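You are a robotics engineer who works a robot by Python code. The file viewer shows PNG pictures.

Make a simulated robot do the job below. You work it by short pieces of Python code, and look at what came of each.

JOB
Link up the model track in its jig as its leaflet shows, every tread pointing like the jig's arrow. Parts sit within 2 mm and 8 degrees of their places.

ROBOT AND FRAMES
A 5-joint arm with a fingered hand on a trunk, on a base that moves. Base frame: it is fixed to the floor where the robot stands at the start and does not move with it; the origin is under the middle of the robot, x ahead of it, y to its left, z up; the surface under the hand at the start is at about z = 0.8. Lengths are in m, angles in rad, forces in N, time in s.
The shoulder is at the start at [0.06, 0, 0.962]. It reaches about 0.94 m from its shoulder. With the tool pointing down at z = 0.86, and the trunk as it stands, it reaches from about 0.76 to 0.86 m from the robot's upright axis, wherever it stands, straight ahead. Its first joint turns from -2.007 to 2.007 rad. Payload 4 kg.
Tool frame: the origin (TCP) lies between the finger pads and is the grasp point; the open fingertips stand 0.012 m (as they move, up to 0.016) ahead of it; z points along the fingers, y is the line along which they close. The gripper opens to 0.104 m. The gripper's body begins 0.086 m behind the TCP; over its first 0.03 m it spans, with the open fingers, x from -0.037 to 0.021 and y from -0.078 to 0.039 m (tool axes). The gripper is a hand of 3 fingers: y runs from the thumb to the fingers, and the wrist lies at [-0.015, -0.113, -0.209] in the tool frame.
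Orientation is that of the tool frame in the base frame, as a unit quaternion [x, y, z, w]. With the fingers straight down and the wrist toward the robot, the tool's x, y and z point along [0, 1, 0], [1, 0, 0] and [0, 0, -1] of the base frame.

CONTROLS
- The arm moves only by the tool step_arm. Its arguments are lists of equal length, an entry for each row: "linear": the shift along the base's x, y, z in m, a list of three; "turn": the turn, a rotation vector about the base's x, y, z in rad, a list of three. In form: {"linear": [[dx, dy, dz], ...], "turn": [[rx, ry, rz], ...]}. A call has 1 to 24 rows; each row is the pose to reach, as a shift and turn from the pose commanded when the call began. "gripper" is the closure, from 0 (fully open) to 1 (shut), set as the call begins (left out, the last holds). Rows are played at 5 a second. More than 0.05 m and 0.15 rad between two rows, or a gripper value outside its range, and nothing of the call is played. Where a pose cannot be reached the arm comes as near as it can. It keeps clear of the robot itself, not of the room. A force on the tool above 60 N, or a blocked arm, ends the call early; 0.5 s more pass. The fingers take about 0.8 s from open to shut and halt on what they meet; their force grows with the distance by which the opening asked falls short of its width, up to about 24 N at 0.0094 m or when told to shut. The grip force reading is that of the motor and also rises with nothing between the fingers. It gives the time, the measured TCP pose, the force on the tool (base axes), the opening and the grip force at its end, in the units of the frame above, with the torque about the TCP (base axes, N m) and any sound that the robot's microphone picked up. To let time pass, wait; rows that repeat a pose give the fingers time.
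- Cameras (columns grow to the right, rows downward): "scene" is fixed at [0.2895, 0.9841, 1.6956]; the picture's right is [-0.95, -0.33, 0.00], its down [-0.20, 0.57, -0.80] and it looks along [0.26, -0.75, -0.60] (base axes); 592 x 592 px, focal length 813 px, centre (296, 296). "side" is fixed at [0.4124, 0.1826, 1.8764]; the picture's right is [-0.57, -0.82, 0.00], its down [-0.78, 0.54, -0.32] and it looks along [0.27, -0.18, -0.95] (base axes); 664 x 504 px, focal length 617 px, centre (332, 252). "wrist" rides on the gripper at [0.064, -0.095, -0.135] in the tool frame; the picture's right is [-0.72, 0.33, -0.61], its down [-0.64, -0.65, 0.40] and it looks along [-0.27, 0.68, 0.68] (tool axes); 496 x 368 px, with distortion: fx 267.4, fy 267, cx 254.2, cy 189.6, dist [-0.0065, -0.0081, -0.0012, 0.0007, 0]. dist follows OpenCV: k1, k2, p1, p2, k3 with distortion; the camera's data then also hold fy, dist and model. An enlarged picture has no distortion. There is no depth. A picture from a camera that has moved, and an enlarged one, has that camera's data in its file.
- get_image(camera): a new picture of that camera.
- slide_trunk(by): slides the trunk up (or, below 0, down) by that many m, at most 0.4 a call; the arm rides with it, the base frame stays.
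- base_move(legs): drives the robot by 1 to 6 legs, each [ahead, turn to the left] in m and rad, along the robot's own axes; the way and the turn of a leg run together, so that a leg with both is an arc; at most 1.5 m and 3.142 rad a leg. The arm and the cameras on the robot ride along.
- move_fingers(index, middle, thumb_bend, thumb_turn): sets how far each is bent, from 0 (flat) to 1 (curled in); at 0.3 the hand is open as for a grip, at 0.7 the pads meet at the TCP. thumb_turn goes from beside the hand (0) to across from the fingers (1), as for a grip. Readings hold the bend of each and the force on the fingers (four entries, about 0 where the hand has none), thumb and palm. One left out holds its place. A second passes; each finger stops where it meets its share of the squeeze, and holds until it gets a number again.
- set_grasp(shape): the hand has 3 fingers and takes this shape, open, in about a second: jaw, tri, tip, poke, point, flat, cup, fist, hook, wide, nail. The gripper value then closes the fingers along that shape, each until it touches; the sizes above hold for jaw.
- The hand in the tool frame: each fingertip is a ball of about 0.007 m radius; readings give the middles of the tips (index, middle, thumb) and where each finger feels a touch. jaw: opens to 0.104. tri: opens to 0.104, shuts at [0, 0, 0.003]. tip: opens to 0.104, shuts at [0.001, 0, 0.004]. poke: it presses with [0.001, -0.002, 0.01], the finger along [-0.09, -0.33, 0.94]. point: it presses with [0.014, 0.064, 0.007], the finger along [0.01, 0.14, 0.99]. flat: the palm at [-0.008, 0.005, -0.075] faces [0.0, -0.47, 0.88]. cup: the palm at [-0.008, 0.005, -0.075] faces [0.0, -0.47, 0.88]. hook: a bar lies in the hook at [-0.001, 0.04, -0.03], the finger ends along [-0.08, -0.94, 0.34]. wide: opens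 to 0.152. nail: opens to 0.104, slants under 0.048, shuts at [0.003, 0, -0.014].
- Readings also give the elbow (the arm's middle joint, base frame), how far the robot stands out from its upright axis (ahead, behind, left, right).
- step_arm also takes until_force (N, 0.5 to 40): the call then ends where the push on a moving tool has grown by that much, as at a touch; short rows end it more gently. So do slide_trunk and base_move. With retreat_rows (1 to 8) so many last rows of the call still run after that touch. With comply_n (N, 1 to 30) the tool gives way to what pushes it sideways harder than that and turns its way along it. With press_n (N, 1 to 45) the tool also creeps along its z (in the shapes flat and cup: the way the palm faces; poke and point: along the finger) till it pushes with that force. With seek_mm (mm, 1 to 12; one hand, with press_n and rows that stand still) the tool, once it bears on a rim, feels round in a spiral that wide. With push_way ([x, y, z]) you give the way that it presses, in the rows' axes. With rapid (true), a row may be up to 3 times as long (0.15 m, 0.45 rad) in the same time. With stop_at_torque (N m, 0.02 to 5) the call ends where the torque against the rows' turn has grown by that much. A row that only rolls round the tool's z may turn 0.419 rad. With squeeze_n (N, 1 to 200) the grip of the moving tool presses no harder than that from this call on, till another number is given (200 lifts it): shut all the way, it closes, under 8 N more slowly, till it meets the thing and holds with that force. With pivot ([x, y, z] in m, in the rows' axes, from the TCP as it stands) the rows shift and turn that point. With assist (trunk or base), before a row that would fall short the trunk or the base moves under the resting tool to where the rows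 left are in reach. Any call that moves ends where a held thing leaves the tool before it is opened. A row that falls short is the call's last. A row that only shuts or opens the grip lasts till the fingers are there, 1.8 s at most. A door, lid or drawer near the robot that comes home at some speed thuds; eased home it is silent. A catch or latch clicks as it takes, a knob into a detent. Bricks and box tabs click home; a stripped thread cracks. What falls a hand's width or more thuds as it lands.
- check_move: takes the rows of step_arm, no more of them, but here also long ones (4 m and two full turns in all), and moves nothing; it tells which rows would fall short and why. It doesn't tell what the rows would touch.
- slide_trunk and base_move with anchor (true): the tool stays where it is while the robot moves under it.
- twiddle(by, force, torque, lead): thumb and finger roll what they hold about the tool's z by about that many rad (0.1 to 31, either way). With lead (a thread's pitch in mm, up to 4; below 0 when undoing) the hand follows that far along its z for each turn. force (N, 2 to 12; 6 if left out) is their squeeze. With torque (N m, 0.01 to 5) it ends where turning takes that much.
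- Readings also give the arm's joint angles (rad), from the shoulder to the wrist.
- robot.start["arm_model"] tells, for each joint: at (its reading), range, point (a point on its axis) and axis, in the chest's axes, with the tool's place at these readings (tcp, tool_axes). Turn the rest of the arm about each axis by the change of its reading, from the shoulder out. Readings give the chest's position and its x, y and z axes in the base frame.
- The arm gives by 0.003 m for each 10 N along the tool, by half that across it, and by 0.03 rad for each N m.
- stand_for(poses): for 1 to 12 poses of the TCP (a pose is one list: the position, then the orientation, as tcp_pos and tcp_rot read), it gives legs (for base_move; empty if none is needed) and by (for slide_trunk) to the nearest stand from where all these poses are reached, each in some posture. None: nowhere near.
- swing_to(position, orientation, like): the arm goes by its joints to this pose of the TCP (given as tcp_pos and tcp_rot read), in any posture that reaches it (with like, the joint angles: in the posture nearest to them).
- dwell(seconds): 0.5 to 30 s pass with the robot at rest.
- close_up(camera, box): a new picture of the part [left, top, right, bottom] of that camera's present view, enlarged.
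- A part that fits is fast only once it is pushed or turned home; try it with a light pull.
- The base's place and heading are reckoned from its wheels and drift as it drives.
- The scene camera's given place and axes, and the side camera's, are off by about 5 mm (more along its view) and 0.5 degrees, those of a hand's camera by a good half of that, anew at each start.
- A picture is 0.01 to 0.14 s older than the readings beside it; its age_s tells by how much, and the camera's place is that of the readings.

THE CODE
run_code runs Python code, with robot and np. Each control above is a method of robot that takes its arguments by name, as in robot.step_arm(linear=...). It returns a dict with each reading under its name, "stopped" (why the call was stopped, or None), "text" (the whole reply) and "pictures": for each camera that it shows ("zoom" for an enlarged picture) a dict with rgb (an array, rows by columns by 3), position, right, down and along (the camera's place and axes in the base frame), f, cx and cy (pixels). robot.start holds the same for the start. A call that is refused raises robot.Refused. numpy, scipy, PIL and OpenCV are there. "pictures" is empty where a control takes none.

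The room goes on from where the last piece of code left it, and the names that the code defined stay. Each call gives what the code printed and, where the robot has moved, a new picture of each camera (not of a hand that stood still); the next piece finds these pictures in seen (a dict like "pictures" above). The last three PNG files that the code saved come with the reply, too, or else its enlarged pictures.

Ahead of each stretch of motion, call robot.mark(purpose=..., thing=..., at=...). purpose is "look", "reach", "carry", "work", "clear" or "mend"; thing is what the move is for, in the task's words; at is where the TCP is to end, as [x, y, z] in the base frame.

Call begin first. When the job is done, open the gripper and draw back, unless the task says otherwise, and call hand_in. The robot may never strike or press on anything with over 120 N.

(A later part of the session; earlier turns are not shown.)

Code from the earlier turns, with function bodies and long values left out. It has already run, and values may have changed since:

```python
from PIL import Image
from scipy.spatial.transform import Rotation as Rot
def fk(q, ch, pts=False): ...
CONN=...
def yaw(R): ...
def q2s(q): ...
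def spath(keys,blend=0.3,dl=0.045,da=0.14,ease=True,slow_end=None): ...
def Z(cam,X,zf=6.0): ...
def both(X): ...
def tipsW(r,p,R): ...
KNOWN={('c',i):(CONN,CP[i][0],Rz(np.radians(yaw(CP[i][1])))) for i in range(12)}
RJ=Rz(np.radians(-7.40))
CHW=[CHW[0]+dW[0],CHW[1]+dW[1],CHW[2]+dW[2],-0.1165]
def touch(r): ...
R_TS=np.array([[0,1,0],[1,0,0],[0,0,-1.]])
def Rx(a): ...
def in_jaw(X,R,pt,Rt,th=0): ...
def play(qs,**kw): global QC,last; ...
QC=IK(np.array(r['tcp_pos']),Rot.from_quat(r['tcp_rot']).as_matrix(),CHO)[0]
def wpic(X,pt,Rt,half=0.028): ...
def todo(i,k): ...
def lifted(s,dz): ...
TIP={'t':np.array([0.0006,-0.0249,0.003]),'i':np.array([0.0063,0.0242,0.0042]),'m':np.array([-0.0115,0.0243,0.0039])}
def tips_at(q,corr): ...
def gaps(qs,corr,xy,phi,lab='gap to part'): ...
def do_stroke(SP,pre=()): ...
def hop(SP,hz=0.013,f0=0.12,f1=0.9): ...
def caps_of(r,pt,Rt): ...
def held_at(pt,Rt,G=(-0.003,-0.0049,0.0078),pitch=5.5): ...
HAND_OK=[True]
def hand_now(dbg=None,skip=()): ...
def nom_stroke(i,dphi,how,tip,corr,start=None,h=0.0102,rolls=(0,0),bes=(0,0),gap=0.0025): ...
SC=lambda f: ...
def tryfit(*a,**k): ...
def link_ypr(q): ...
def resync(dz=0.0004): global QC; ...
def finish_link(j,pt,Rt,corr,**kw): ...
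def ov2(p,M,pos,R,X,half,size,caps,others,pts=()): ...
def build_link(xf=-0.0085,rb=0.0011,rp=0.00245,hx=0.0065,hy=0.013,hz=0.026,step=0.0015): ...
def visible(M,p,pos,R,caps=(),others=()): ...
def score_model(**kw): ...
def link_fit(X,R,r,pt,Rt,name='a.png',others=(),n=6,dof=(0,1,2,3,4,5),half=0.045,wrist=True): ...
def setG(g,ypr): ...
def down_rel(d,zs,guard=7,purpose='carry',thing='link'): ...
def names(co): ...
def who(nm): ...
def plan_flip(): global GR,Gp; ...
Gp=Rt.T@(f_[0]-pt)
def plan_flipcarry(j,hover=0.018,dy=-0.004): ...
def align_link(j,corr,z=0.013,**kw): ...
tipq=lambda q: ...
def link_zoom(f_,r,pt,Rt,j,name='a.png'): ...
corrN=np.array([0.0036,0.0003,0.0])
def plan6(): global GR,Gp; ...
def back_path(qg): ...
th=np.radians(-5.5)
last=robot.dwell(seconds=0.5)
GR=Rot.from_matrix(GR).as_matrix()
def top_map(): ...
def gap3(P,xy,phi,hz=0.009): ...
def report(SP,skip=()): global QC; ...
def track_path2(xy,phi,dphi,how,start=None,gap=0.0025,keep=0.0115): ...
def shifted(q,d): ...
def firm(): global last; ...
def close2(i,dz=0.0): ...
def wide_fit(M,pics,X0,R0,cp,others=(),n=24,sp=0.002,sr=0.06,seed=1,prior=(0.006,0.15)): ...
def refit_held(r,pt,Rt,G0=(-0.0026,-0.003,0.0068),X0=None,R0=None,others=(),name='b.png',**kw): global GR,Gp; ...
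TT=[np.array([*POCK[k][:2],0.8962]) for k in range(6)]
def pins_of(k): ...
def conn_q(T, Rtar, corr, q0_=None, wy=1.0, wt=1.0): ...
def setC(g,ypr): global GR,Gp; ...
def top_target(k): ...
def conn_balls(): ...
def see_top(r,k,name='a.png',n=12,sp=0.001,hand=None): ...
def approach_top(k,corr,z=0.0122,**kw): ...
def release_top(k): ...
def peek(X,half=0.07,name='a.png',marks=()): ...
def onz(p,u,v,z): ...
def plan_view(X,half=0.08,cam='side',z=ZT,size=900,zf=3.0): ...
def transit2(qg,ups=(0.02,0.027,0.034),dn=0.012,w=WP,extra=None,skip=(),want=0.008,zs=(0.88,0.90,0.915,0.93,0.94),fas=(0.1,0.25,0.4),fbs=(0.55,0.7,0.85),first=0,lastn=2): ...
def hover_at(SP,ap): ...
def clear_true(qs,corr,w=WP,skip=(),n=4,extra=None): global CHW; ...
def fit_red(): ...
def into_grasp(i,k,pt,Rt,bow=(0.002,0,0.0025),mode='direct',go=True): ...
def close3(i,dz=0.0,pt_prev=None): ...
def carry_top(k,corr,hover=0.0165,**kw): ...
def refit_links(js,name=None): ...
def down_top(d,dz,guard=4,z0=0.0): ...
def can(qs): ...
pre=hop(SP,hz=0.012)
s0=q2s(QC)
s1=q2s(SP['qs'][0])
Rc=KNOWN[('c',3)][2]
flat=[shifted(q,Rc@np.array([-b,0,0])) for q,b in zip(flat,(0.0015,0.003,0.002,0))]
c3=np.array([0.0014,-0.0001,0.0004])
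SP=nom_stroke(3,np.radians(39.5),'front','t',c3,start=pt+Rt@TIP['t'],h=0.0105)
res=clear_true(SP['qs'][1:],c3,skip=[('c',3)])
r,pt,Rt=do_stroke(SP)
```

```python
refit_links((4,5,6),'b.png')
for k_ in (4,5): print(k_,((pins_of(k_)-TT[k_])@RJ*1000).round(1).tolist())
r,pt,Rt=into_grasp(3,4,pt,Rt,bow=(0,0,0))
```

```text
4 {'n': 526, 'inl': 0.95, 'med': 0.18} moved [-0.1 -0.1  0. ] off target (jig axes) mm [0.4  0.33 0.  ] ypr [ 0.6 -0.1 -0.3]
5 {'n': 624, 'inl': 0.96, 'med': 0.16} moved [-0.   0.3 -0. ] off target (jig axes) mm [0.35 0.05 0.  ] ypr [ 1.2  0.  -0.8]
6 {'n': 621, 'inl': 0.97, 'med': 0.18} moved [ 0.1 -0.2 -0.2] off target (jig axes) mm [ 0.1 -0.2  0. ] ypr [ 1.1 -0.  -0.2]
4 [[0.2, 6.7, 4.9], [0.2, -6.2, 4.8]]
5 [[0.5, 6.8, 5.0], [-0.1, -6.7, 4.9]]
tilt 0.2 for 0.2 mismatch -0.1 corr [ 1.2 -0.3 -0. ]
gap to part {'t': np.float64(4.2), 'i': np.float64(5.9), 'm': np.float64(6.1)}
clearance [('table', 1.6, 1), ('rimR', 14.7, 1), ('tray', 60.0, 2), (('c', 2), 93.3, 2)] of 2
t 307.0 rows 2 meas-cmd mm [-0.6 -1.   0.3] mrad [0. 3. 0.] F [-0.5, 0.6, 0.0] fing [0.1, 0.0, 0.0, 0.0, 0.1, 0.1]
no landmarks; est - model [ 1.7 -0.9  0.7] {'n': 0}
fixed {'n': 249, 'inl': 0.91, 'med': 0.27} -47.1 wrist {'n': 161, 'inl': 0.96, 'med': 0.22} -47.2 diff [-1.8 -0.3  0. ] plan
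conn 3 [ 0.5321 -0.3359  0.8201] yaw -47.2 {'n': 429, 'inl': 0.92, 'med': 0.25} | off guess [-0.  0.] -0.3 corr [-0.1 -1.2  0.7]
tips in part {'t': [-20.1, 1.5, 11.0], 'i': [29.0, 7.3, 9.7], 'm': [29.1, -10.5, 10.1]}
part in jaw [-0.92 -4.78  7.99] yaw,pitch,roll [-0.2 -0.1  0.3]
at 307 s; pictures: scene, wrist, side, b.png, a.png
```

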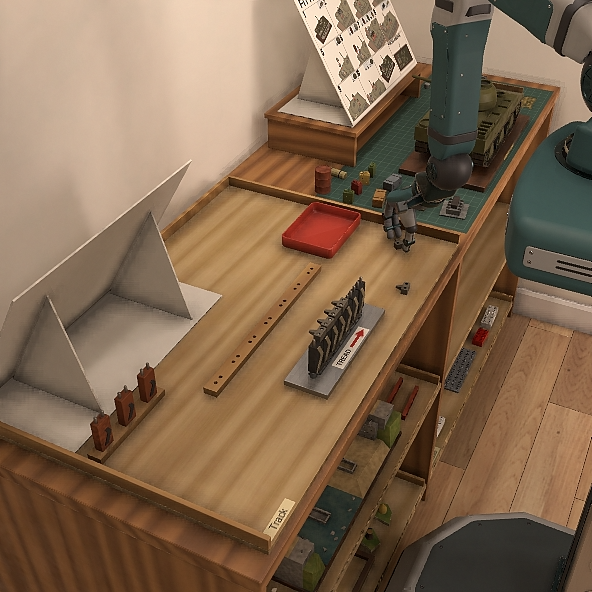

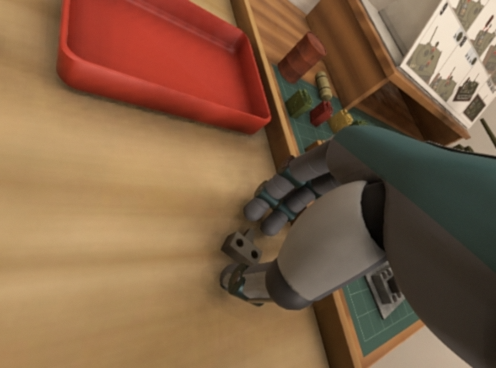

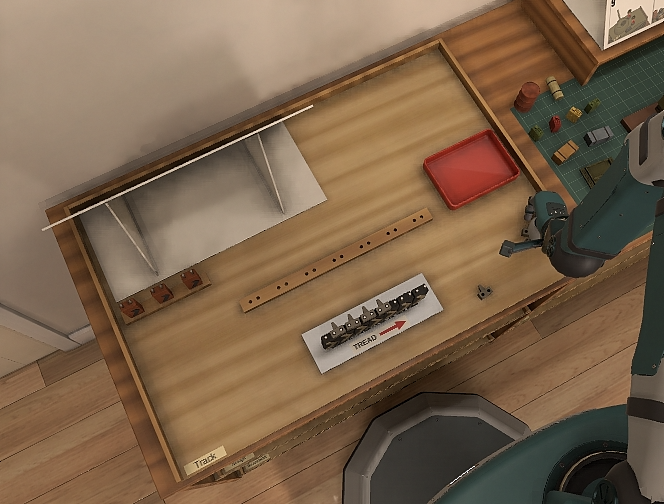

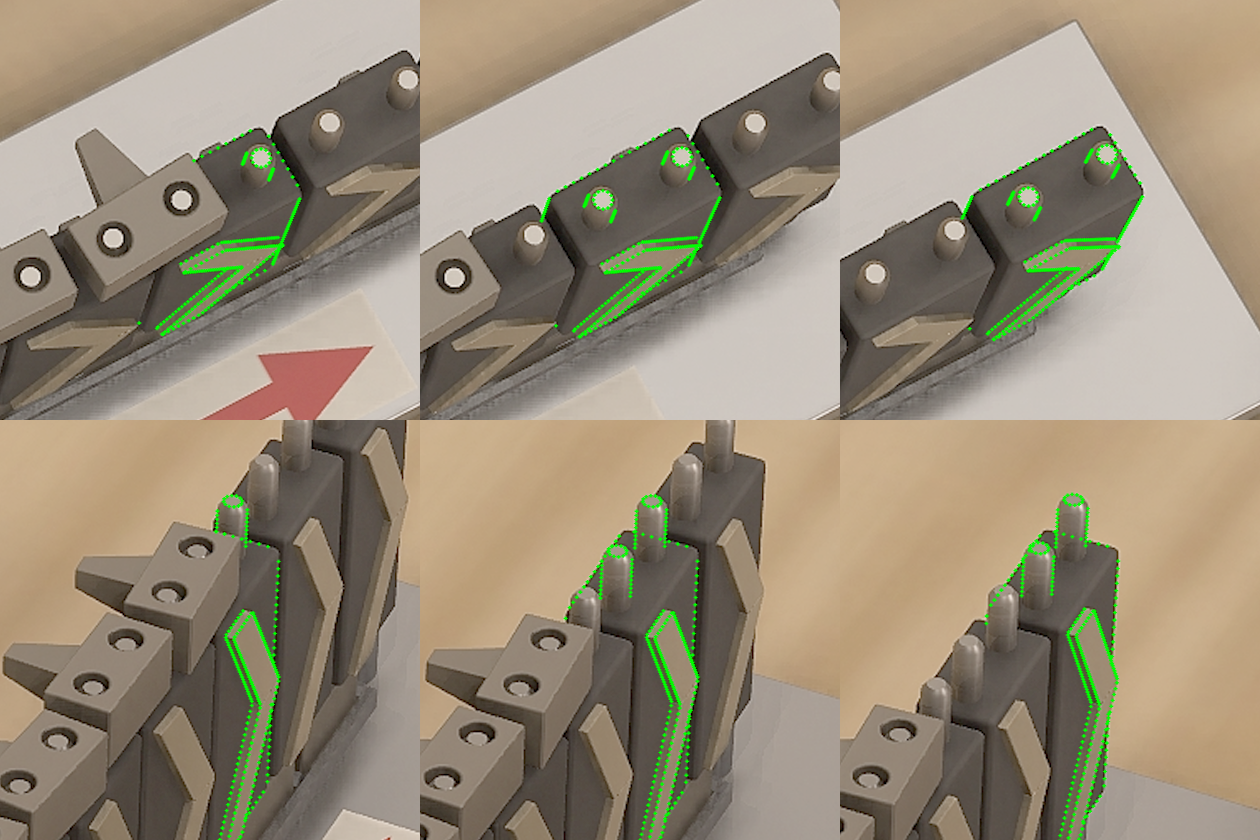

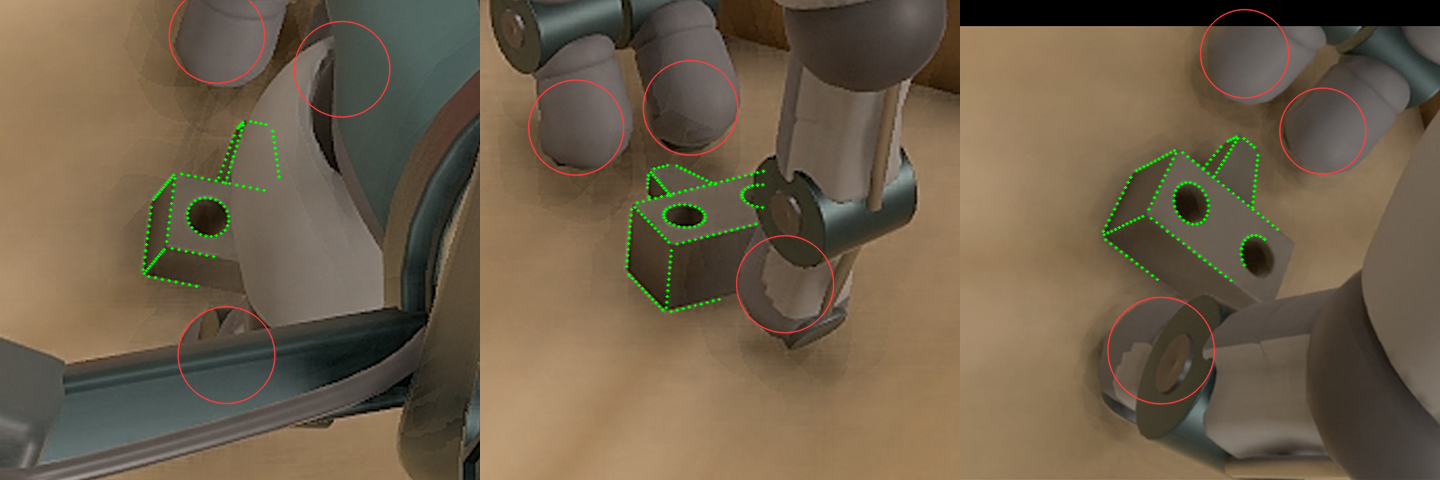

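```python
def close4(i,pt,Rt,G=np.array([-0.0023,-0.005,0.0075])):
    X=KNOWN[('c',i)][1];d=X-(pt+Rt@G);d=np.clip(d,-0.002,0.002);d=d-Rt[:,1]*(d@Rt[:,1])*0.5;print('shift',(d*1000).round(1))
    q=shifted(QC,d);r=play([q,q.copy(),q.copy()],gripper=1.0);touch(r);print(r['grip_width'],r['grasp_force']);r=firm()
    pt2,Rt=hand_now(skip=[('c',i)])
    if not HAND_OK[0]: pt2=pt+d
    _,R0,_=held_at(pt2,Rt,pitch=4)
    f_=refit_held(r,pt2,Rt,X0=X+[0,0,0.0005],R0=R0,n=14,sp=0.0008,sr=0.05,prior=(0.002,0.12));print(f_[0].round(4));return r,pt2,Rt,f_
r,pt,Rt,f_=close4(3,pt,Rt)
```

```text
shift [ 1.1  0.9 -0.5]
t 308.1 rows 3 meas-cmd mm [-0.5 -1.7  1.5] mrad [ 2. -1. -3.] F [0.3, 0.1, 0.0] fing [0.0, 0.2, 0.0, 0.0, 0.2, 0.1]
0.0157 0.1
grip 8.4 [0.7, 1.6, 0.0, 0.1, 2.0, 0.0] [[0.001, 0.0109, 0.006], [-0.0078, 0.0085, 0.004], [0.0008, -0.0057, 0.004]]
grip 6.7 [2.9, 4.5, 0.1, 0.0, 6.2, 0.0] [[0.0045, 0.0075, 0.0029], [-0.0081, 0.007, 0.0036], [0.0004, -0.0058, 0.0032]]
grip 7.0 [2.9, 5.0, 0.0, 0.0, 6.3, 0.0] [[0.0049, 0.0092, 0.0033], [-0.0077, 0.0083, 0.0036], [-0.0001, -0.0062, 0.0023]]
no landmarks; est - model [ 2.2 -0.8  0.5] {'n': 0}
{'n': 184, 'inl': 0.75, 'med': 0.45} part in jaw [-1.01 -4.45  5.81] yaw,pitch,roll [ 8.1 -0.7 -1. ]
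[ 0.5334 -0.3354  0.8218]
at 310 s; pictures: scene, wrist, side, b.png
```

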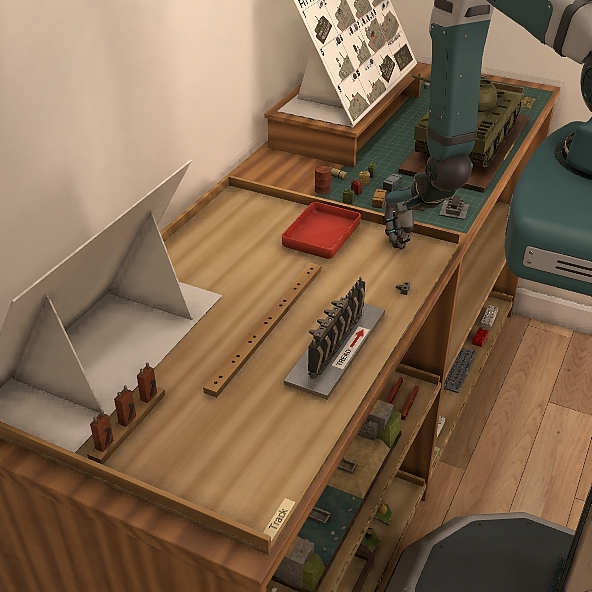

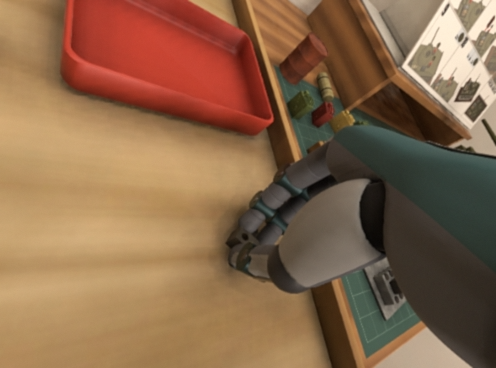

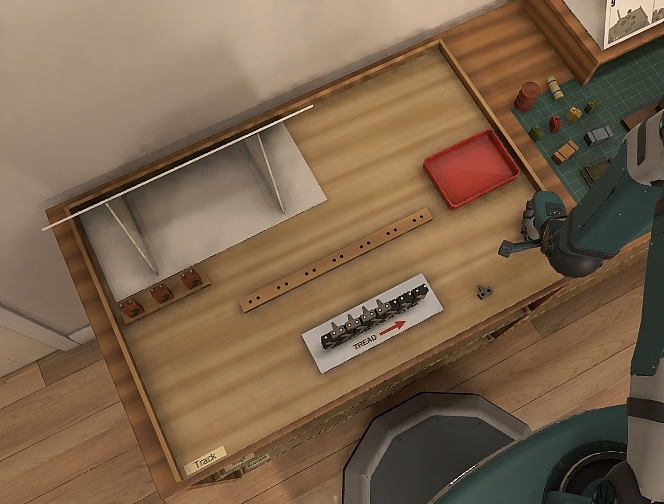

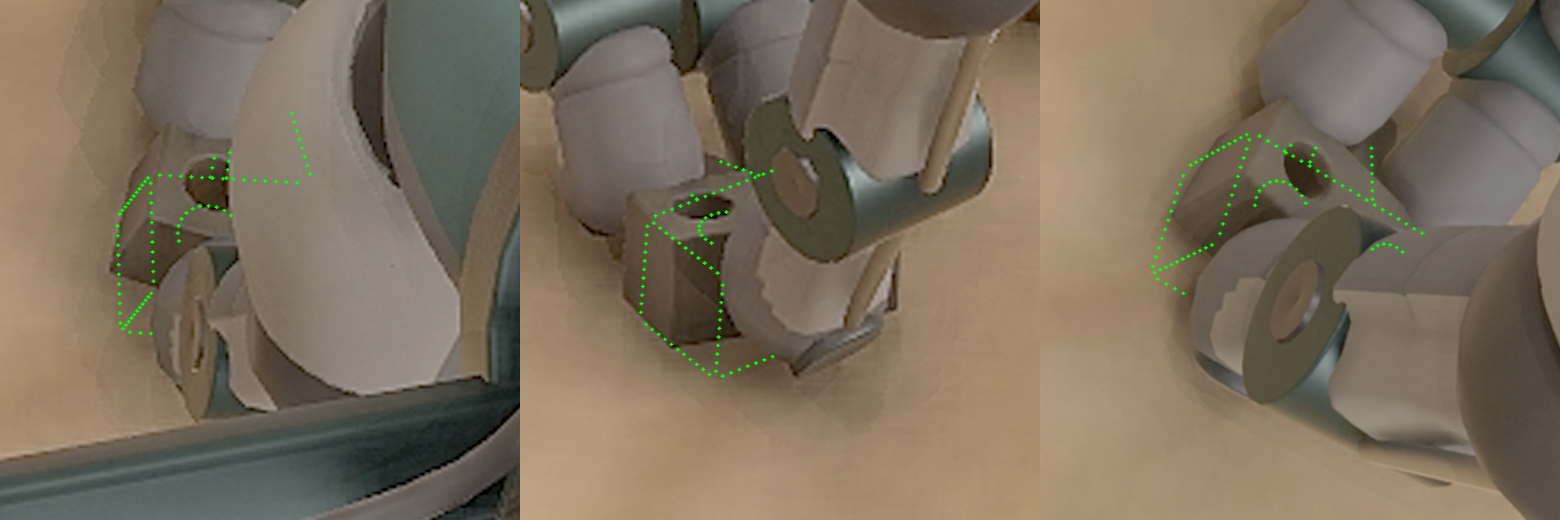

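```python
X_0=pt+Rt@np.array([-0.0018,-0.0008,0.007]);R_0=Rt@R_TS@Rx(-th)@Rot.from_euler('ZYX',(-8,8,0),degrees=True).as_matrix()
f_=refit_held(r,pt,Rt,X0=X_0,R0=R_0,n=20,sp=0.001,sr=0.07,prior=(0.003,0.2));print(f_[0].round(4),((tipsW(r,pt,Rt)-f_[0])@f_[1]*1000).round(1),r['grip_width'],r['bend'])
```

```text
{'n': 257, 'inl': 0.77, 'med': 0.44} part in jaw [-0.24 -2.7   4.12] yaw,pitch,roll [-8.   6.4  2.6]
[ 0.5351 -0.3361  0.8235] [[14.4  8.6  2.8]
 [15.2 -8.6  2.7]
 [-9.2 -0.5  1.2]] 0.0113 [0.67, 0.67, 0.66, 1.0]
at 310 s; pictures: b.png
```

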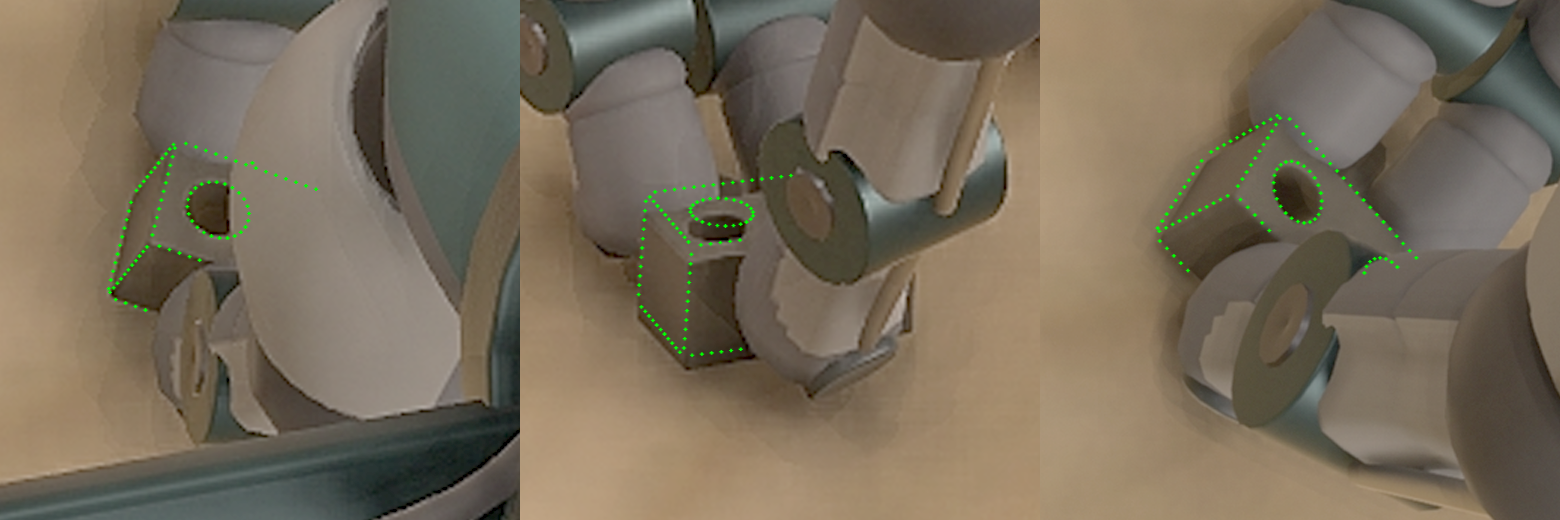

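```python
o_=Z('side',f_[0])['position'];d_=f_[0]-o_;X_0=o_+d_*(0.8209-o_[2])/d_[2]
f_=refit_held(r,pt,Rt,X0=X_0,R0=f_[1],n=14,sp=0.0006,sr=0.04,prior=(0.0012,0.15));print(f_[0].round(4),((tipsW(r,pt,Rt)-f_[0])@f_[1]*1000).round(1))
T,Rk=top_target(4)
for wt_ in (1,2): print(link_ypr(conn_q(T+[0,0,0.016],Rk,corrN,wt=wt_)),round(yaw(Rk)-yaw(RJ),1))
```

```text
{'n': 255, 'inl': 0.72, 'med': 0.4} part in jaw [-0.48 -2.2   4.78] yaw,pitch,roll [-7.3  5.8  2.8]
[ 0.5353 -0.3367  0.8228] [[13.9  8.6  3.2]
 [14.5 -8.6  3.2]
 [-9.8 -0.1  1.9]]
[-1.1 -0.  -1.6] 0.1
[-2.2 -0.  -0.7] 0.1
at 310 s; pictures: b.png
```

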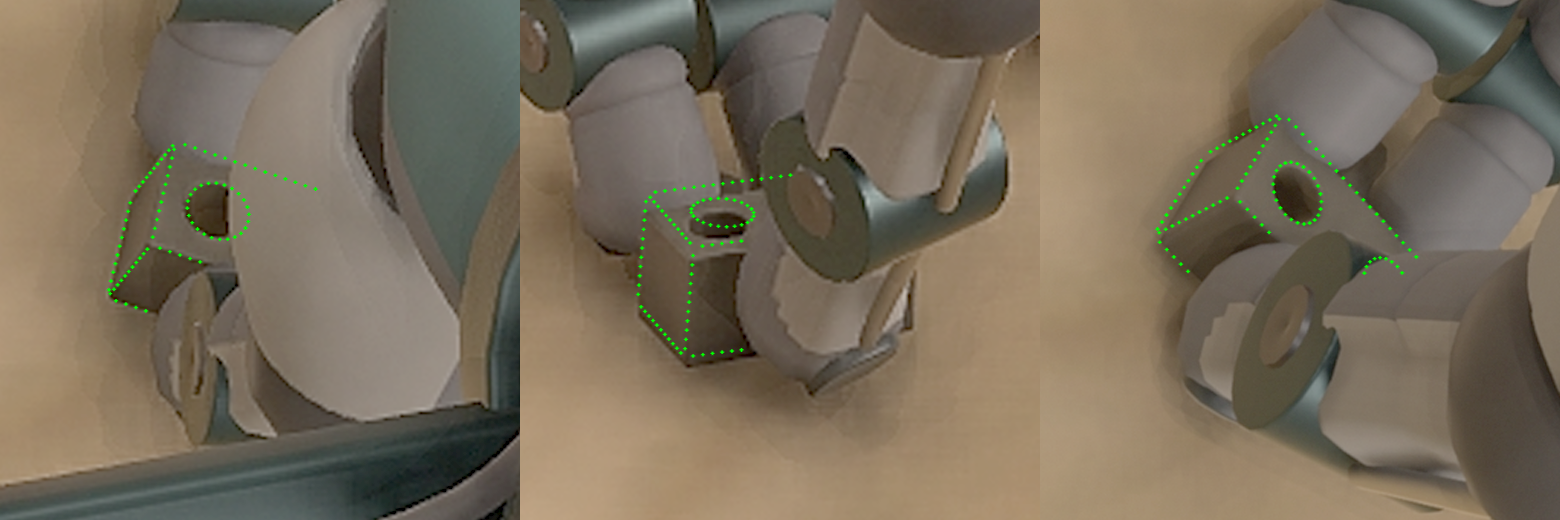

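```python
def fit_on_bench(X0,R0,r,pt,Rt,z=0.8207,name='b.png'):
    global Gp,GR
    X0=np.array([X0[0],X0[1],z]);pics=both(X0)+[wpic(X0,pt,Rt)];cp=caps_of(r,pt,Rt);g=np.random.default_rng(0);best=None
    for k in range(14):
        f=tryfit(CONN,pics,X0+np.r_[g.normal(size=2)*0.0007*(k>0),0],Rot.from_rotvec(g.normal(size=3)*0.04*(k>0)).as_matrix()@R0,(0,1,3,4,5),(6,4,3,2),caps=cp,prior=(0.003,0.2))
        if best is None or SC(f)>SC(best): best=f
    print(best[2],best[0].round(4),end=' ');in_jaw(best[0],best[1],pt,Rt,th);Gp=Rt.T@(best[0]-pt);GR=Rot.from_matrix(Rt.T@best[1]).as_matrix()
    Image.fromarray(np.hstack([ov2(p,CONN,best[0],best[1],best[0],0.025,520,cp,()) for p in pics])).save(name);return best
f_=fit_on_bench(X_0,f_[1],r,pt,Rt);print(((tipsW(r,pt,Rt)-f_[0])@f_[1]*1000).round(1))
for wt_ in (1,2): print(link_ypr(conn_q(T+[0,0,0.016],Rk,corrN,wt=wt_)))
```

```text
{'n': 225, 'inl': 0.68, 'med': 0.53} [ 0.5357 -0.3381  0.8207] part in jaw [-1.14 -0.85  6.93] yaw,pitch,roll [-5.7  7.3  1. ]
[[ 12.4   8.7   5.8]
 [ 12.5  -8.5   5.2]
 [-11.5   0.6   3.6]]
[-1.5 -0.  -2. ]
[-2.8 -0.  -0.9]
at 310 s; pictures: b.png
```

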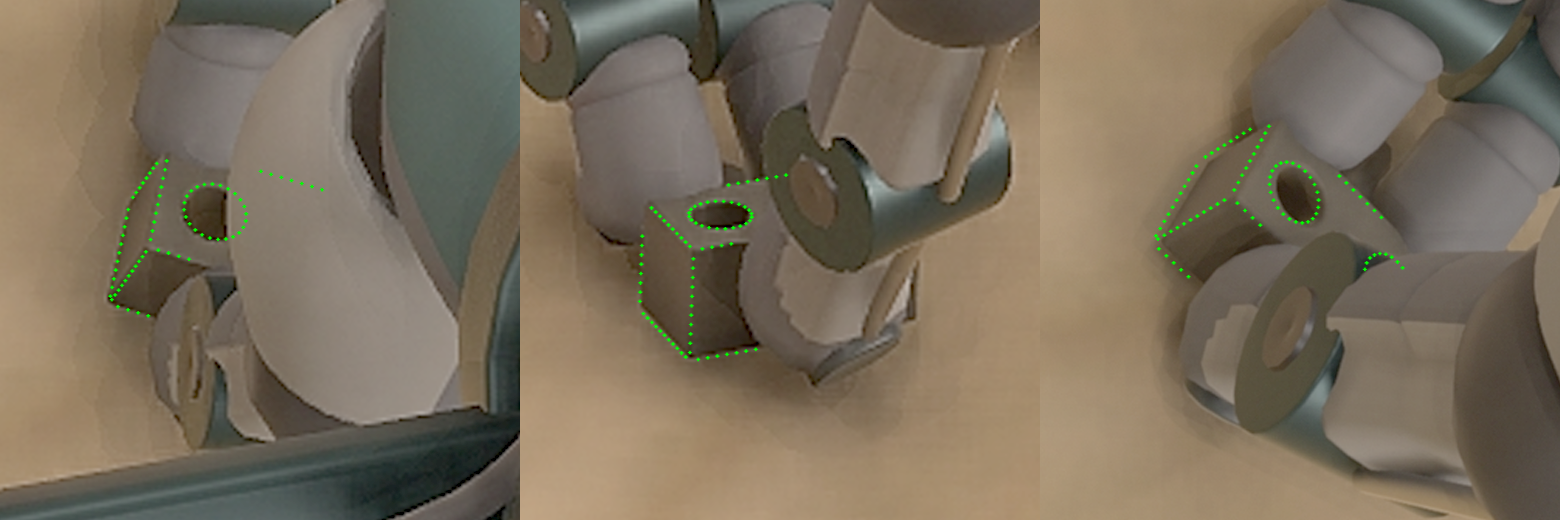

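```python
C3=KNOWN.pop(('c',3));pt_b=pt.copy();tcp_b=np.array(last['tcp_pos'])
robot.mark(purpose='carry',thing='connector',at=(TT[4]+[0,0,0.02]).tolist())
r=play([shifted(QC,np.array([0,0,0.003])),shifted(QC,np.array([0,0.0005,0.009]))]);touch(r);print(r['grip_width'],r['grasp_force'])
pt,Rt=hand_now();pt=pt_b+(np.array(last['tcp_pos'])-tcp_b)
f_=refit_held(r,pt,Rt,X0=pt+Rt@Gp,R0=Rt@GR,n=8,sp=0.0005,sr=0.04,prior=(0.001,0.15));print(f_[0],((tipsW(r,pt,Rt)-f_[0])@f_[1]*1000).round(1))
```

```text
t 310.3 rows 2 meas-cmd mm [-0.1 -0.9 -0.1] mrad [ 2. -1. -3.] F [-0.3, 0.6, -0.2] fing [3.0, 4.7, 0.0, 0.1, 6.0, 0.1]
touch [[0.0047, 0.0085, 0.0036], [-0.0079, 0.0079, 0.0039], [0.0003, -0.006, 0.0032]]
0.0113 7.0
no landmarks; est - model [ 2.5 -0.3  0.1] {'n': 0}
{'n': 216, 'inl': 0.82, 'med': 0.41} part in jaw [ 0.15 -0.72  6.35] yaw,pitch,roll [-8.4  8.5  2.7]
[ 0.5363 -0.3362  0.8295] [[ 12.    8.1   5.2]
 [ 13.   -9.1   5.2]
 [-10.   -0.5   2.6]]
at 310 s; pictures: scene, wrist, side, b.png
```

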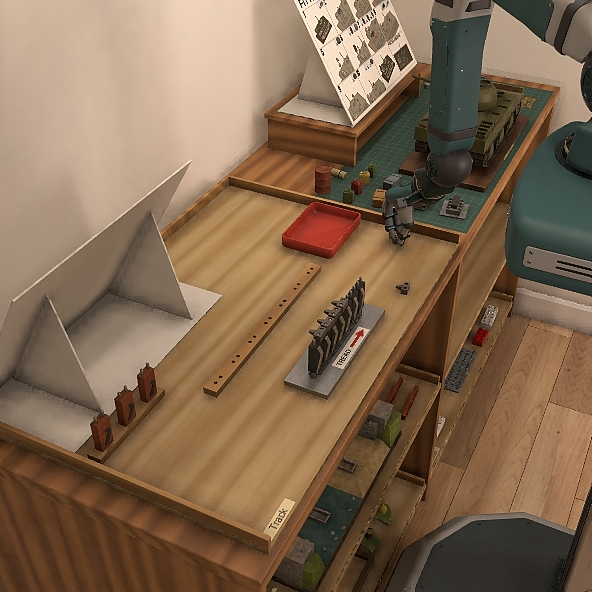

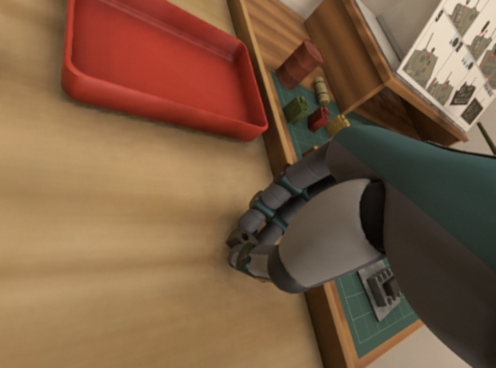

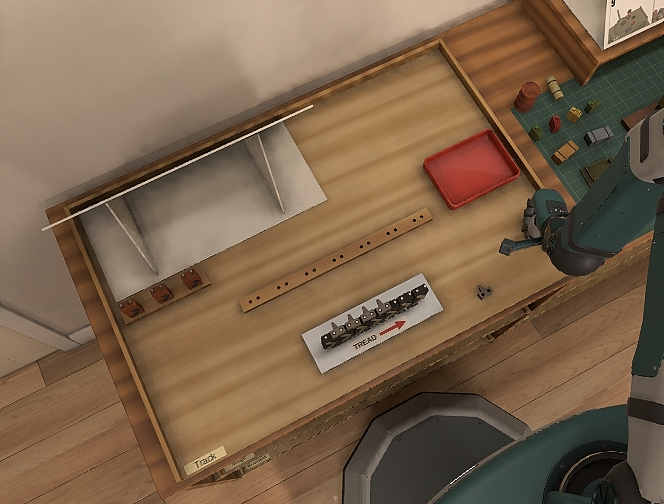

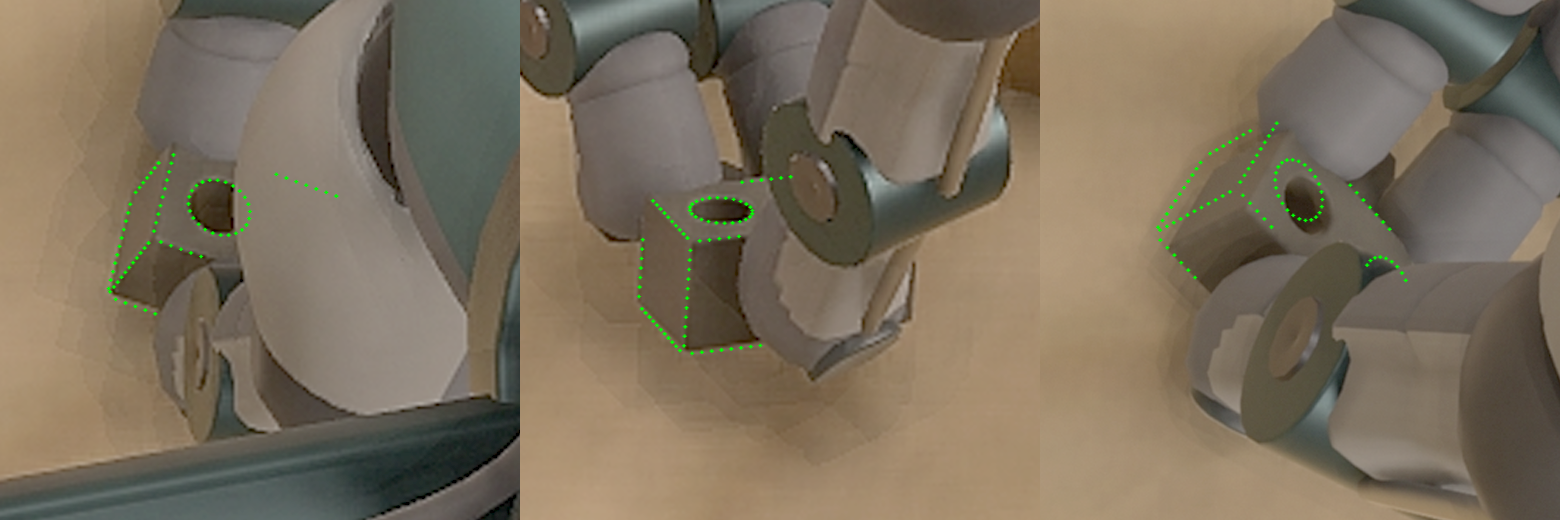

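```python
setC((-0.9,-1.2,6.8),(-7,7.5,1.8))
qs,res=carry_top(4,np.array([0.003,-0.0006,-0.0002]))
assert min(v[0] for k_,v in res if k_!='table')>0.002
robot.mark(purpose='carry',thing='connector',at=fk(qs[-1],CHW)[0].tolist())
r=play(qs);touch(r);print(r['grip_width']);pt,Rt,f_,D=see_top(r,4,sp=0.0008,n=16)
```

```text
ypr at place [-1.5 -0.1 -1.9] target yaw 0.1 [-0.    1.08  2.49 -1.21 -0.11]
transit (0.02, 0.915, 0.45, 0.7) mid clearance 10.5 rows 11
clearance [(('L', 4), 4.1, 11), (('L', 5), 4.6, 11), (('t', 3), 6.8, 11), (('L', 6), 10.8, 8), ('table', 15.6, 1), (('L', 3), 17.7, 11)] of 11
[[0.536, -0.335, 0.846], [0.547, -0.31, 0.861], [0.56, -0.272, 0.879], [0.569, -0.234, 0.897], [0.574, -0.194, 0.911], [0.574, -0.151, 0.916], [0.57, -0.108, 0.918], [0.563, -0.077, 0.919], [0.557, -0.058, 0.92], [0.553, -0.047, 0.92], [0.553, -0.046, 0.913]]
t 313.0 rows 11 meas-cmd mm [ 2.1 -1.   0.5] mrad [-2. -2. -0.] F [0.0, -0.8, 0.2] fing [2.5, 4.8, 0.1, 0.0, 5.7, 0.1]
touch [[0.0047, 0.0089, 0.0026], [-0.0092, 0.0065, 0.0038], [-0.0004, -0.0064, 0.0035]]
0.0103
hand - model mm [ 4.1 -0.2  0.1] - est [-0.7 -0.  -0.1] mrad [-7. -3.  1.] {'n': 3068.0, 'inl': 0.67, 'med': 0.5, 'used': [('t', 2), ('j', 0.1), ('j', -0.1), ('t', 0), ('j', 0.05)]}
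{'n': 236, 'inl': 0.87, 'med': 0.34} part in jaw [-1.62 -1.18  6.98] yaw,pitch,roll [-8.1  6.7  1.3]
  hole mouths from pin tips (x,y,z mm) [[1.6, -0.2, 5.5], [1.0, -0.3, 6.3]] ypr [-2.5 -1.2 -2.6]
at 313 s; pictures: scene, wrist, side, a.png
```

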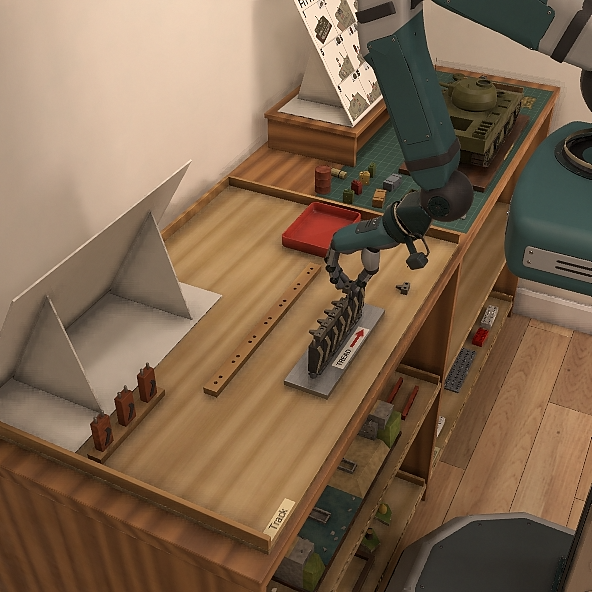

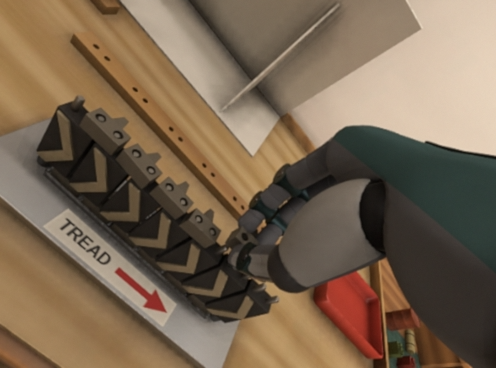

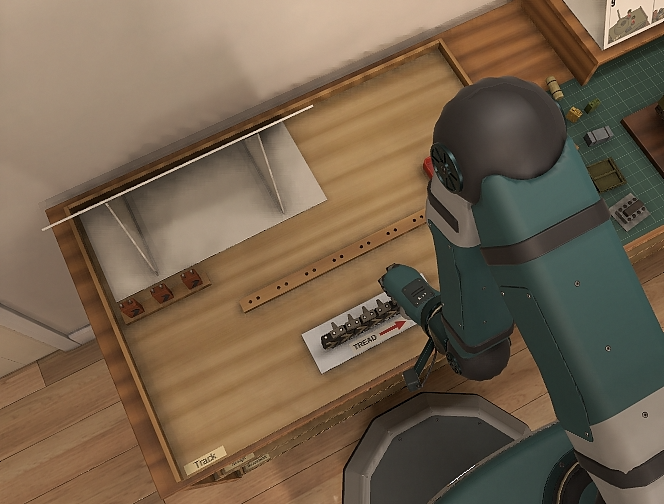

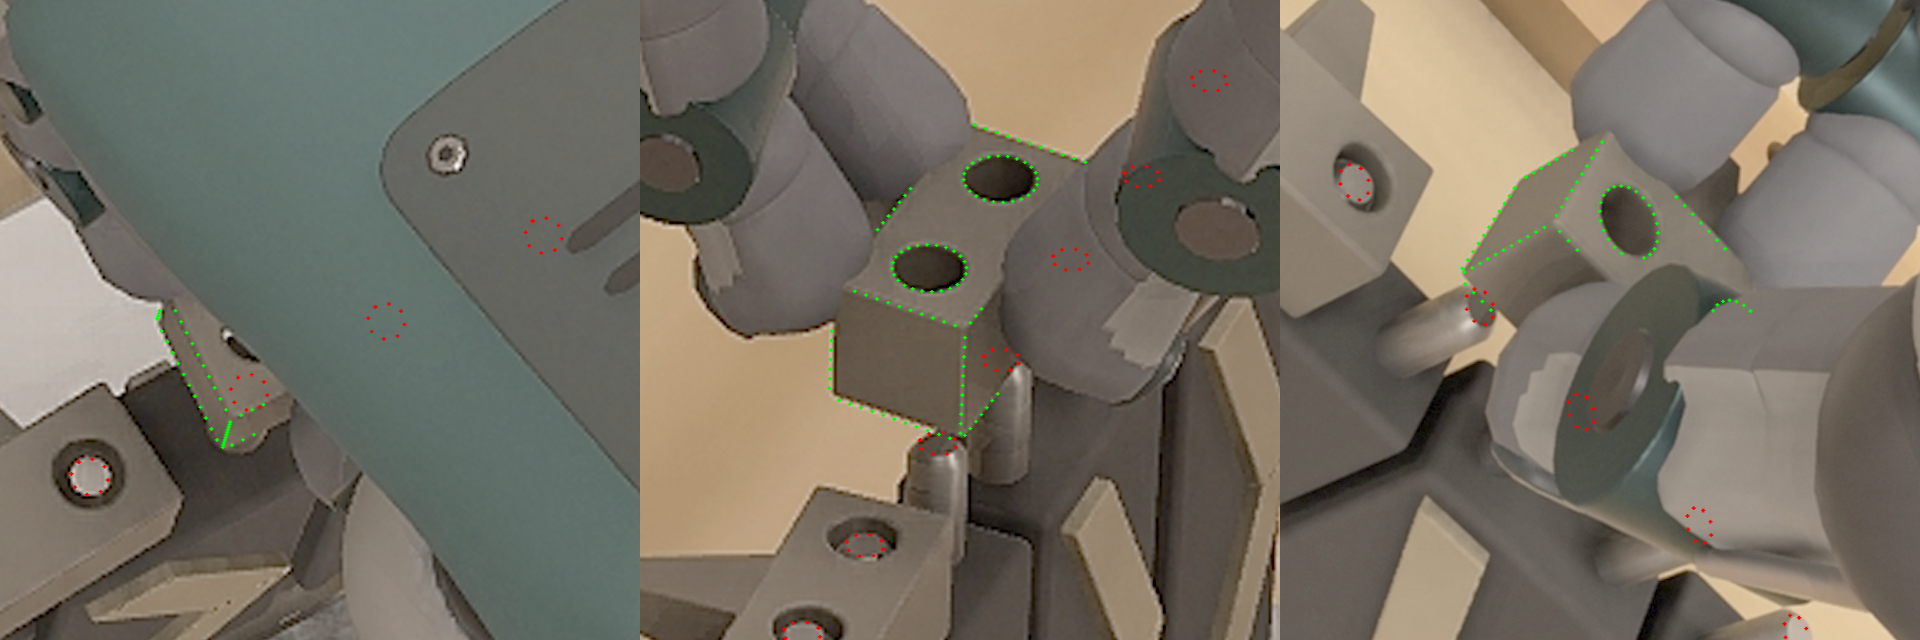

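```python
def approach_top(k,corr,z=0.0118,za=0.0155,**kw):
    T,Rk=top_target(k);qa=conn_q(T+[0,0,za],Rk,corr,QC,**kw);q1=conn_q(T+[0,0,z],Rk,corr,qa,**kw);print('ypr',link_ypr(q1),'dq',((qa-QC)*1000).round(0),((q1-qa)*1000).round(0))
    r=play([qa,q1]);return (r,*see_top(r,k,sp=0.0007))
r,pt,Rt,f_,D=approach_top(4,np.array([0.0039,-0.0002,0.0]))
```

```text
ypr [-2.1 -0.1 -2.7] dq [-2. -6. -2. 23. -9.] [-0. 13. -8. -5. -0.]
t 313.6 rows 2 meas-cmd mm [2.9 0.4 1.2] mrad [-3. -5.  2.] F [-0.1, -0.2, -0.2] fing [2.6, 4.8, 0.0, 0.0, 5.8, 0.0]
hand - model mm [3.3 0.5 1.2] - est [-1.2 -0.1  0.2] mrad [-7. -6.  1.] {'n': 3316.0, 'inl': 0.71, 'med': 0.46, 'used': [('t', 1), ('j', -0.1), ('t', 3), ('j', 0.1), ('j', 0.05)]}
{'n': 235, 'inl': 0.83, 'med': 0.36} part in jaw [-1.46 -1.08  6.88] yaw,pitch,roll [-7.9  6.4  1.5]
  hole mouths from pin tips (x,y,z mm) [[-0.2, 0.7, 1.8], [-0.7, 0.7, 2.6]] ypr [-1.7 -0.8 -2.9]
at 314 s; pictures: scene, wrist, side, a.png
```

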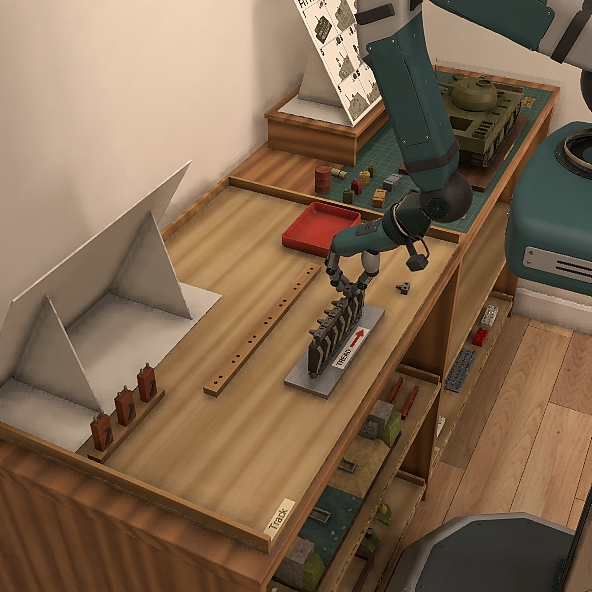

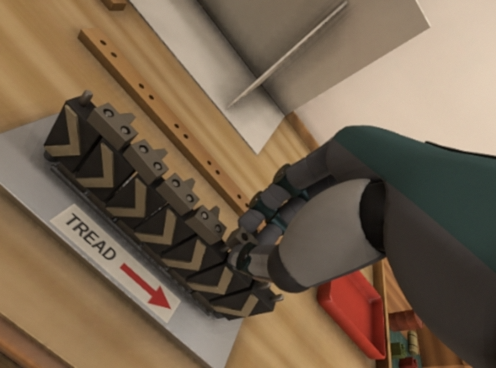

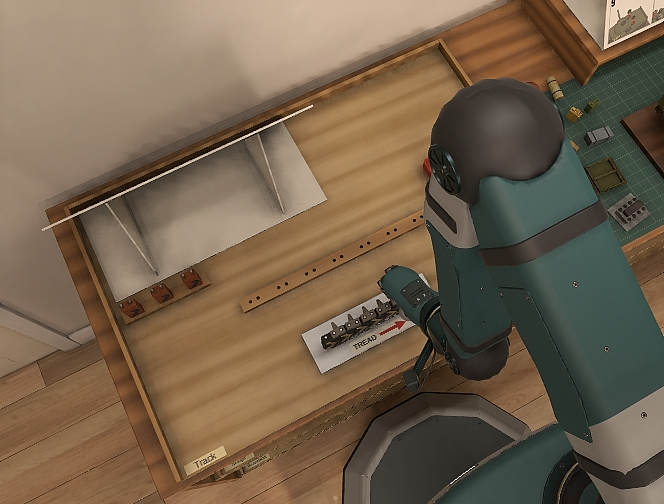

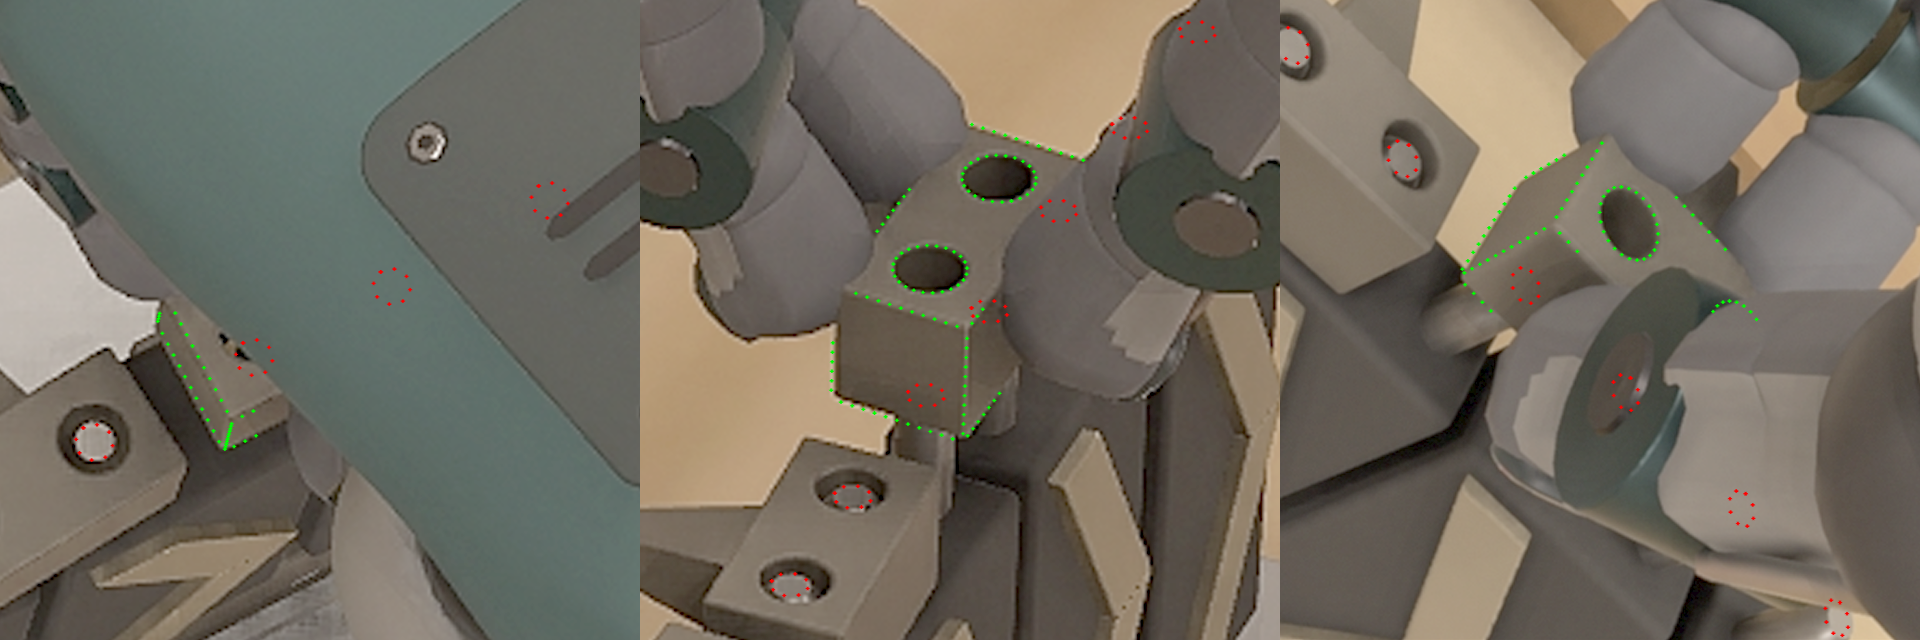

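```python
def ease_top(d,zs,guard=3):
    qs=[shifted(QC,RJ@np.array([d[0],d[1],0])+[0,0,z]) for z in zs];r=play(qs,until_force=guard);touch(r)
    if r['stopped']: resync()
    return r
r=ease_top((0.0003,-0.0007),(-0.0012,-0.0026,-0.004));pt,Rt,f_,D=see_top(r,4,sp=0.0007)
```

```text
t 314.5 rows 3 meas-cmd mm [0.6 0.  1.1] mrad [-4. -4.  1.] F [-1.0, -0.1, 0.5] fing [2.7, 4.9, 0.1, 0.1, 5.7, 0.0]
touch [[0.0043, 0.0089, 0.0044], [-0.008, 0.0073, 0.0037], [-0.0004, -0.0064, 0.0026]]
hand - model mm [3.3 0.4 1.2] - est [ 0.  -0.   0.4] mrad [-8. -7.  2.] {'n': 2972.0, 'inl': 0.66, 'med': 0.54, 'used': [('t', 2), ('j', 0.1), ('j', -0.1), ('t', 0), ('j', 0.05)]}
{'n': 237, 'inl': 0.73, 'med': 0.43} part in jaw [-1.47 -1.07  7.24] yaw,pitch,roll [-8.3  7.2  1.4]
  hole mouths from pin tips (x,y,z mm) [[0.1, -0.1, -2.5], [-0.4, -0.2, -1.7]] ypr [-2.2 -0.2 -2.9]
at 315 s; pictures: scene, wrist, side, a.png
```

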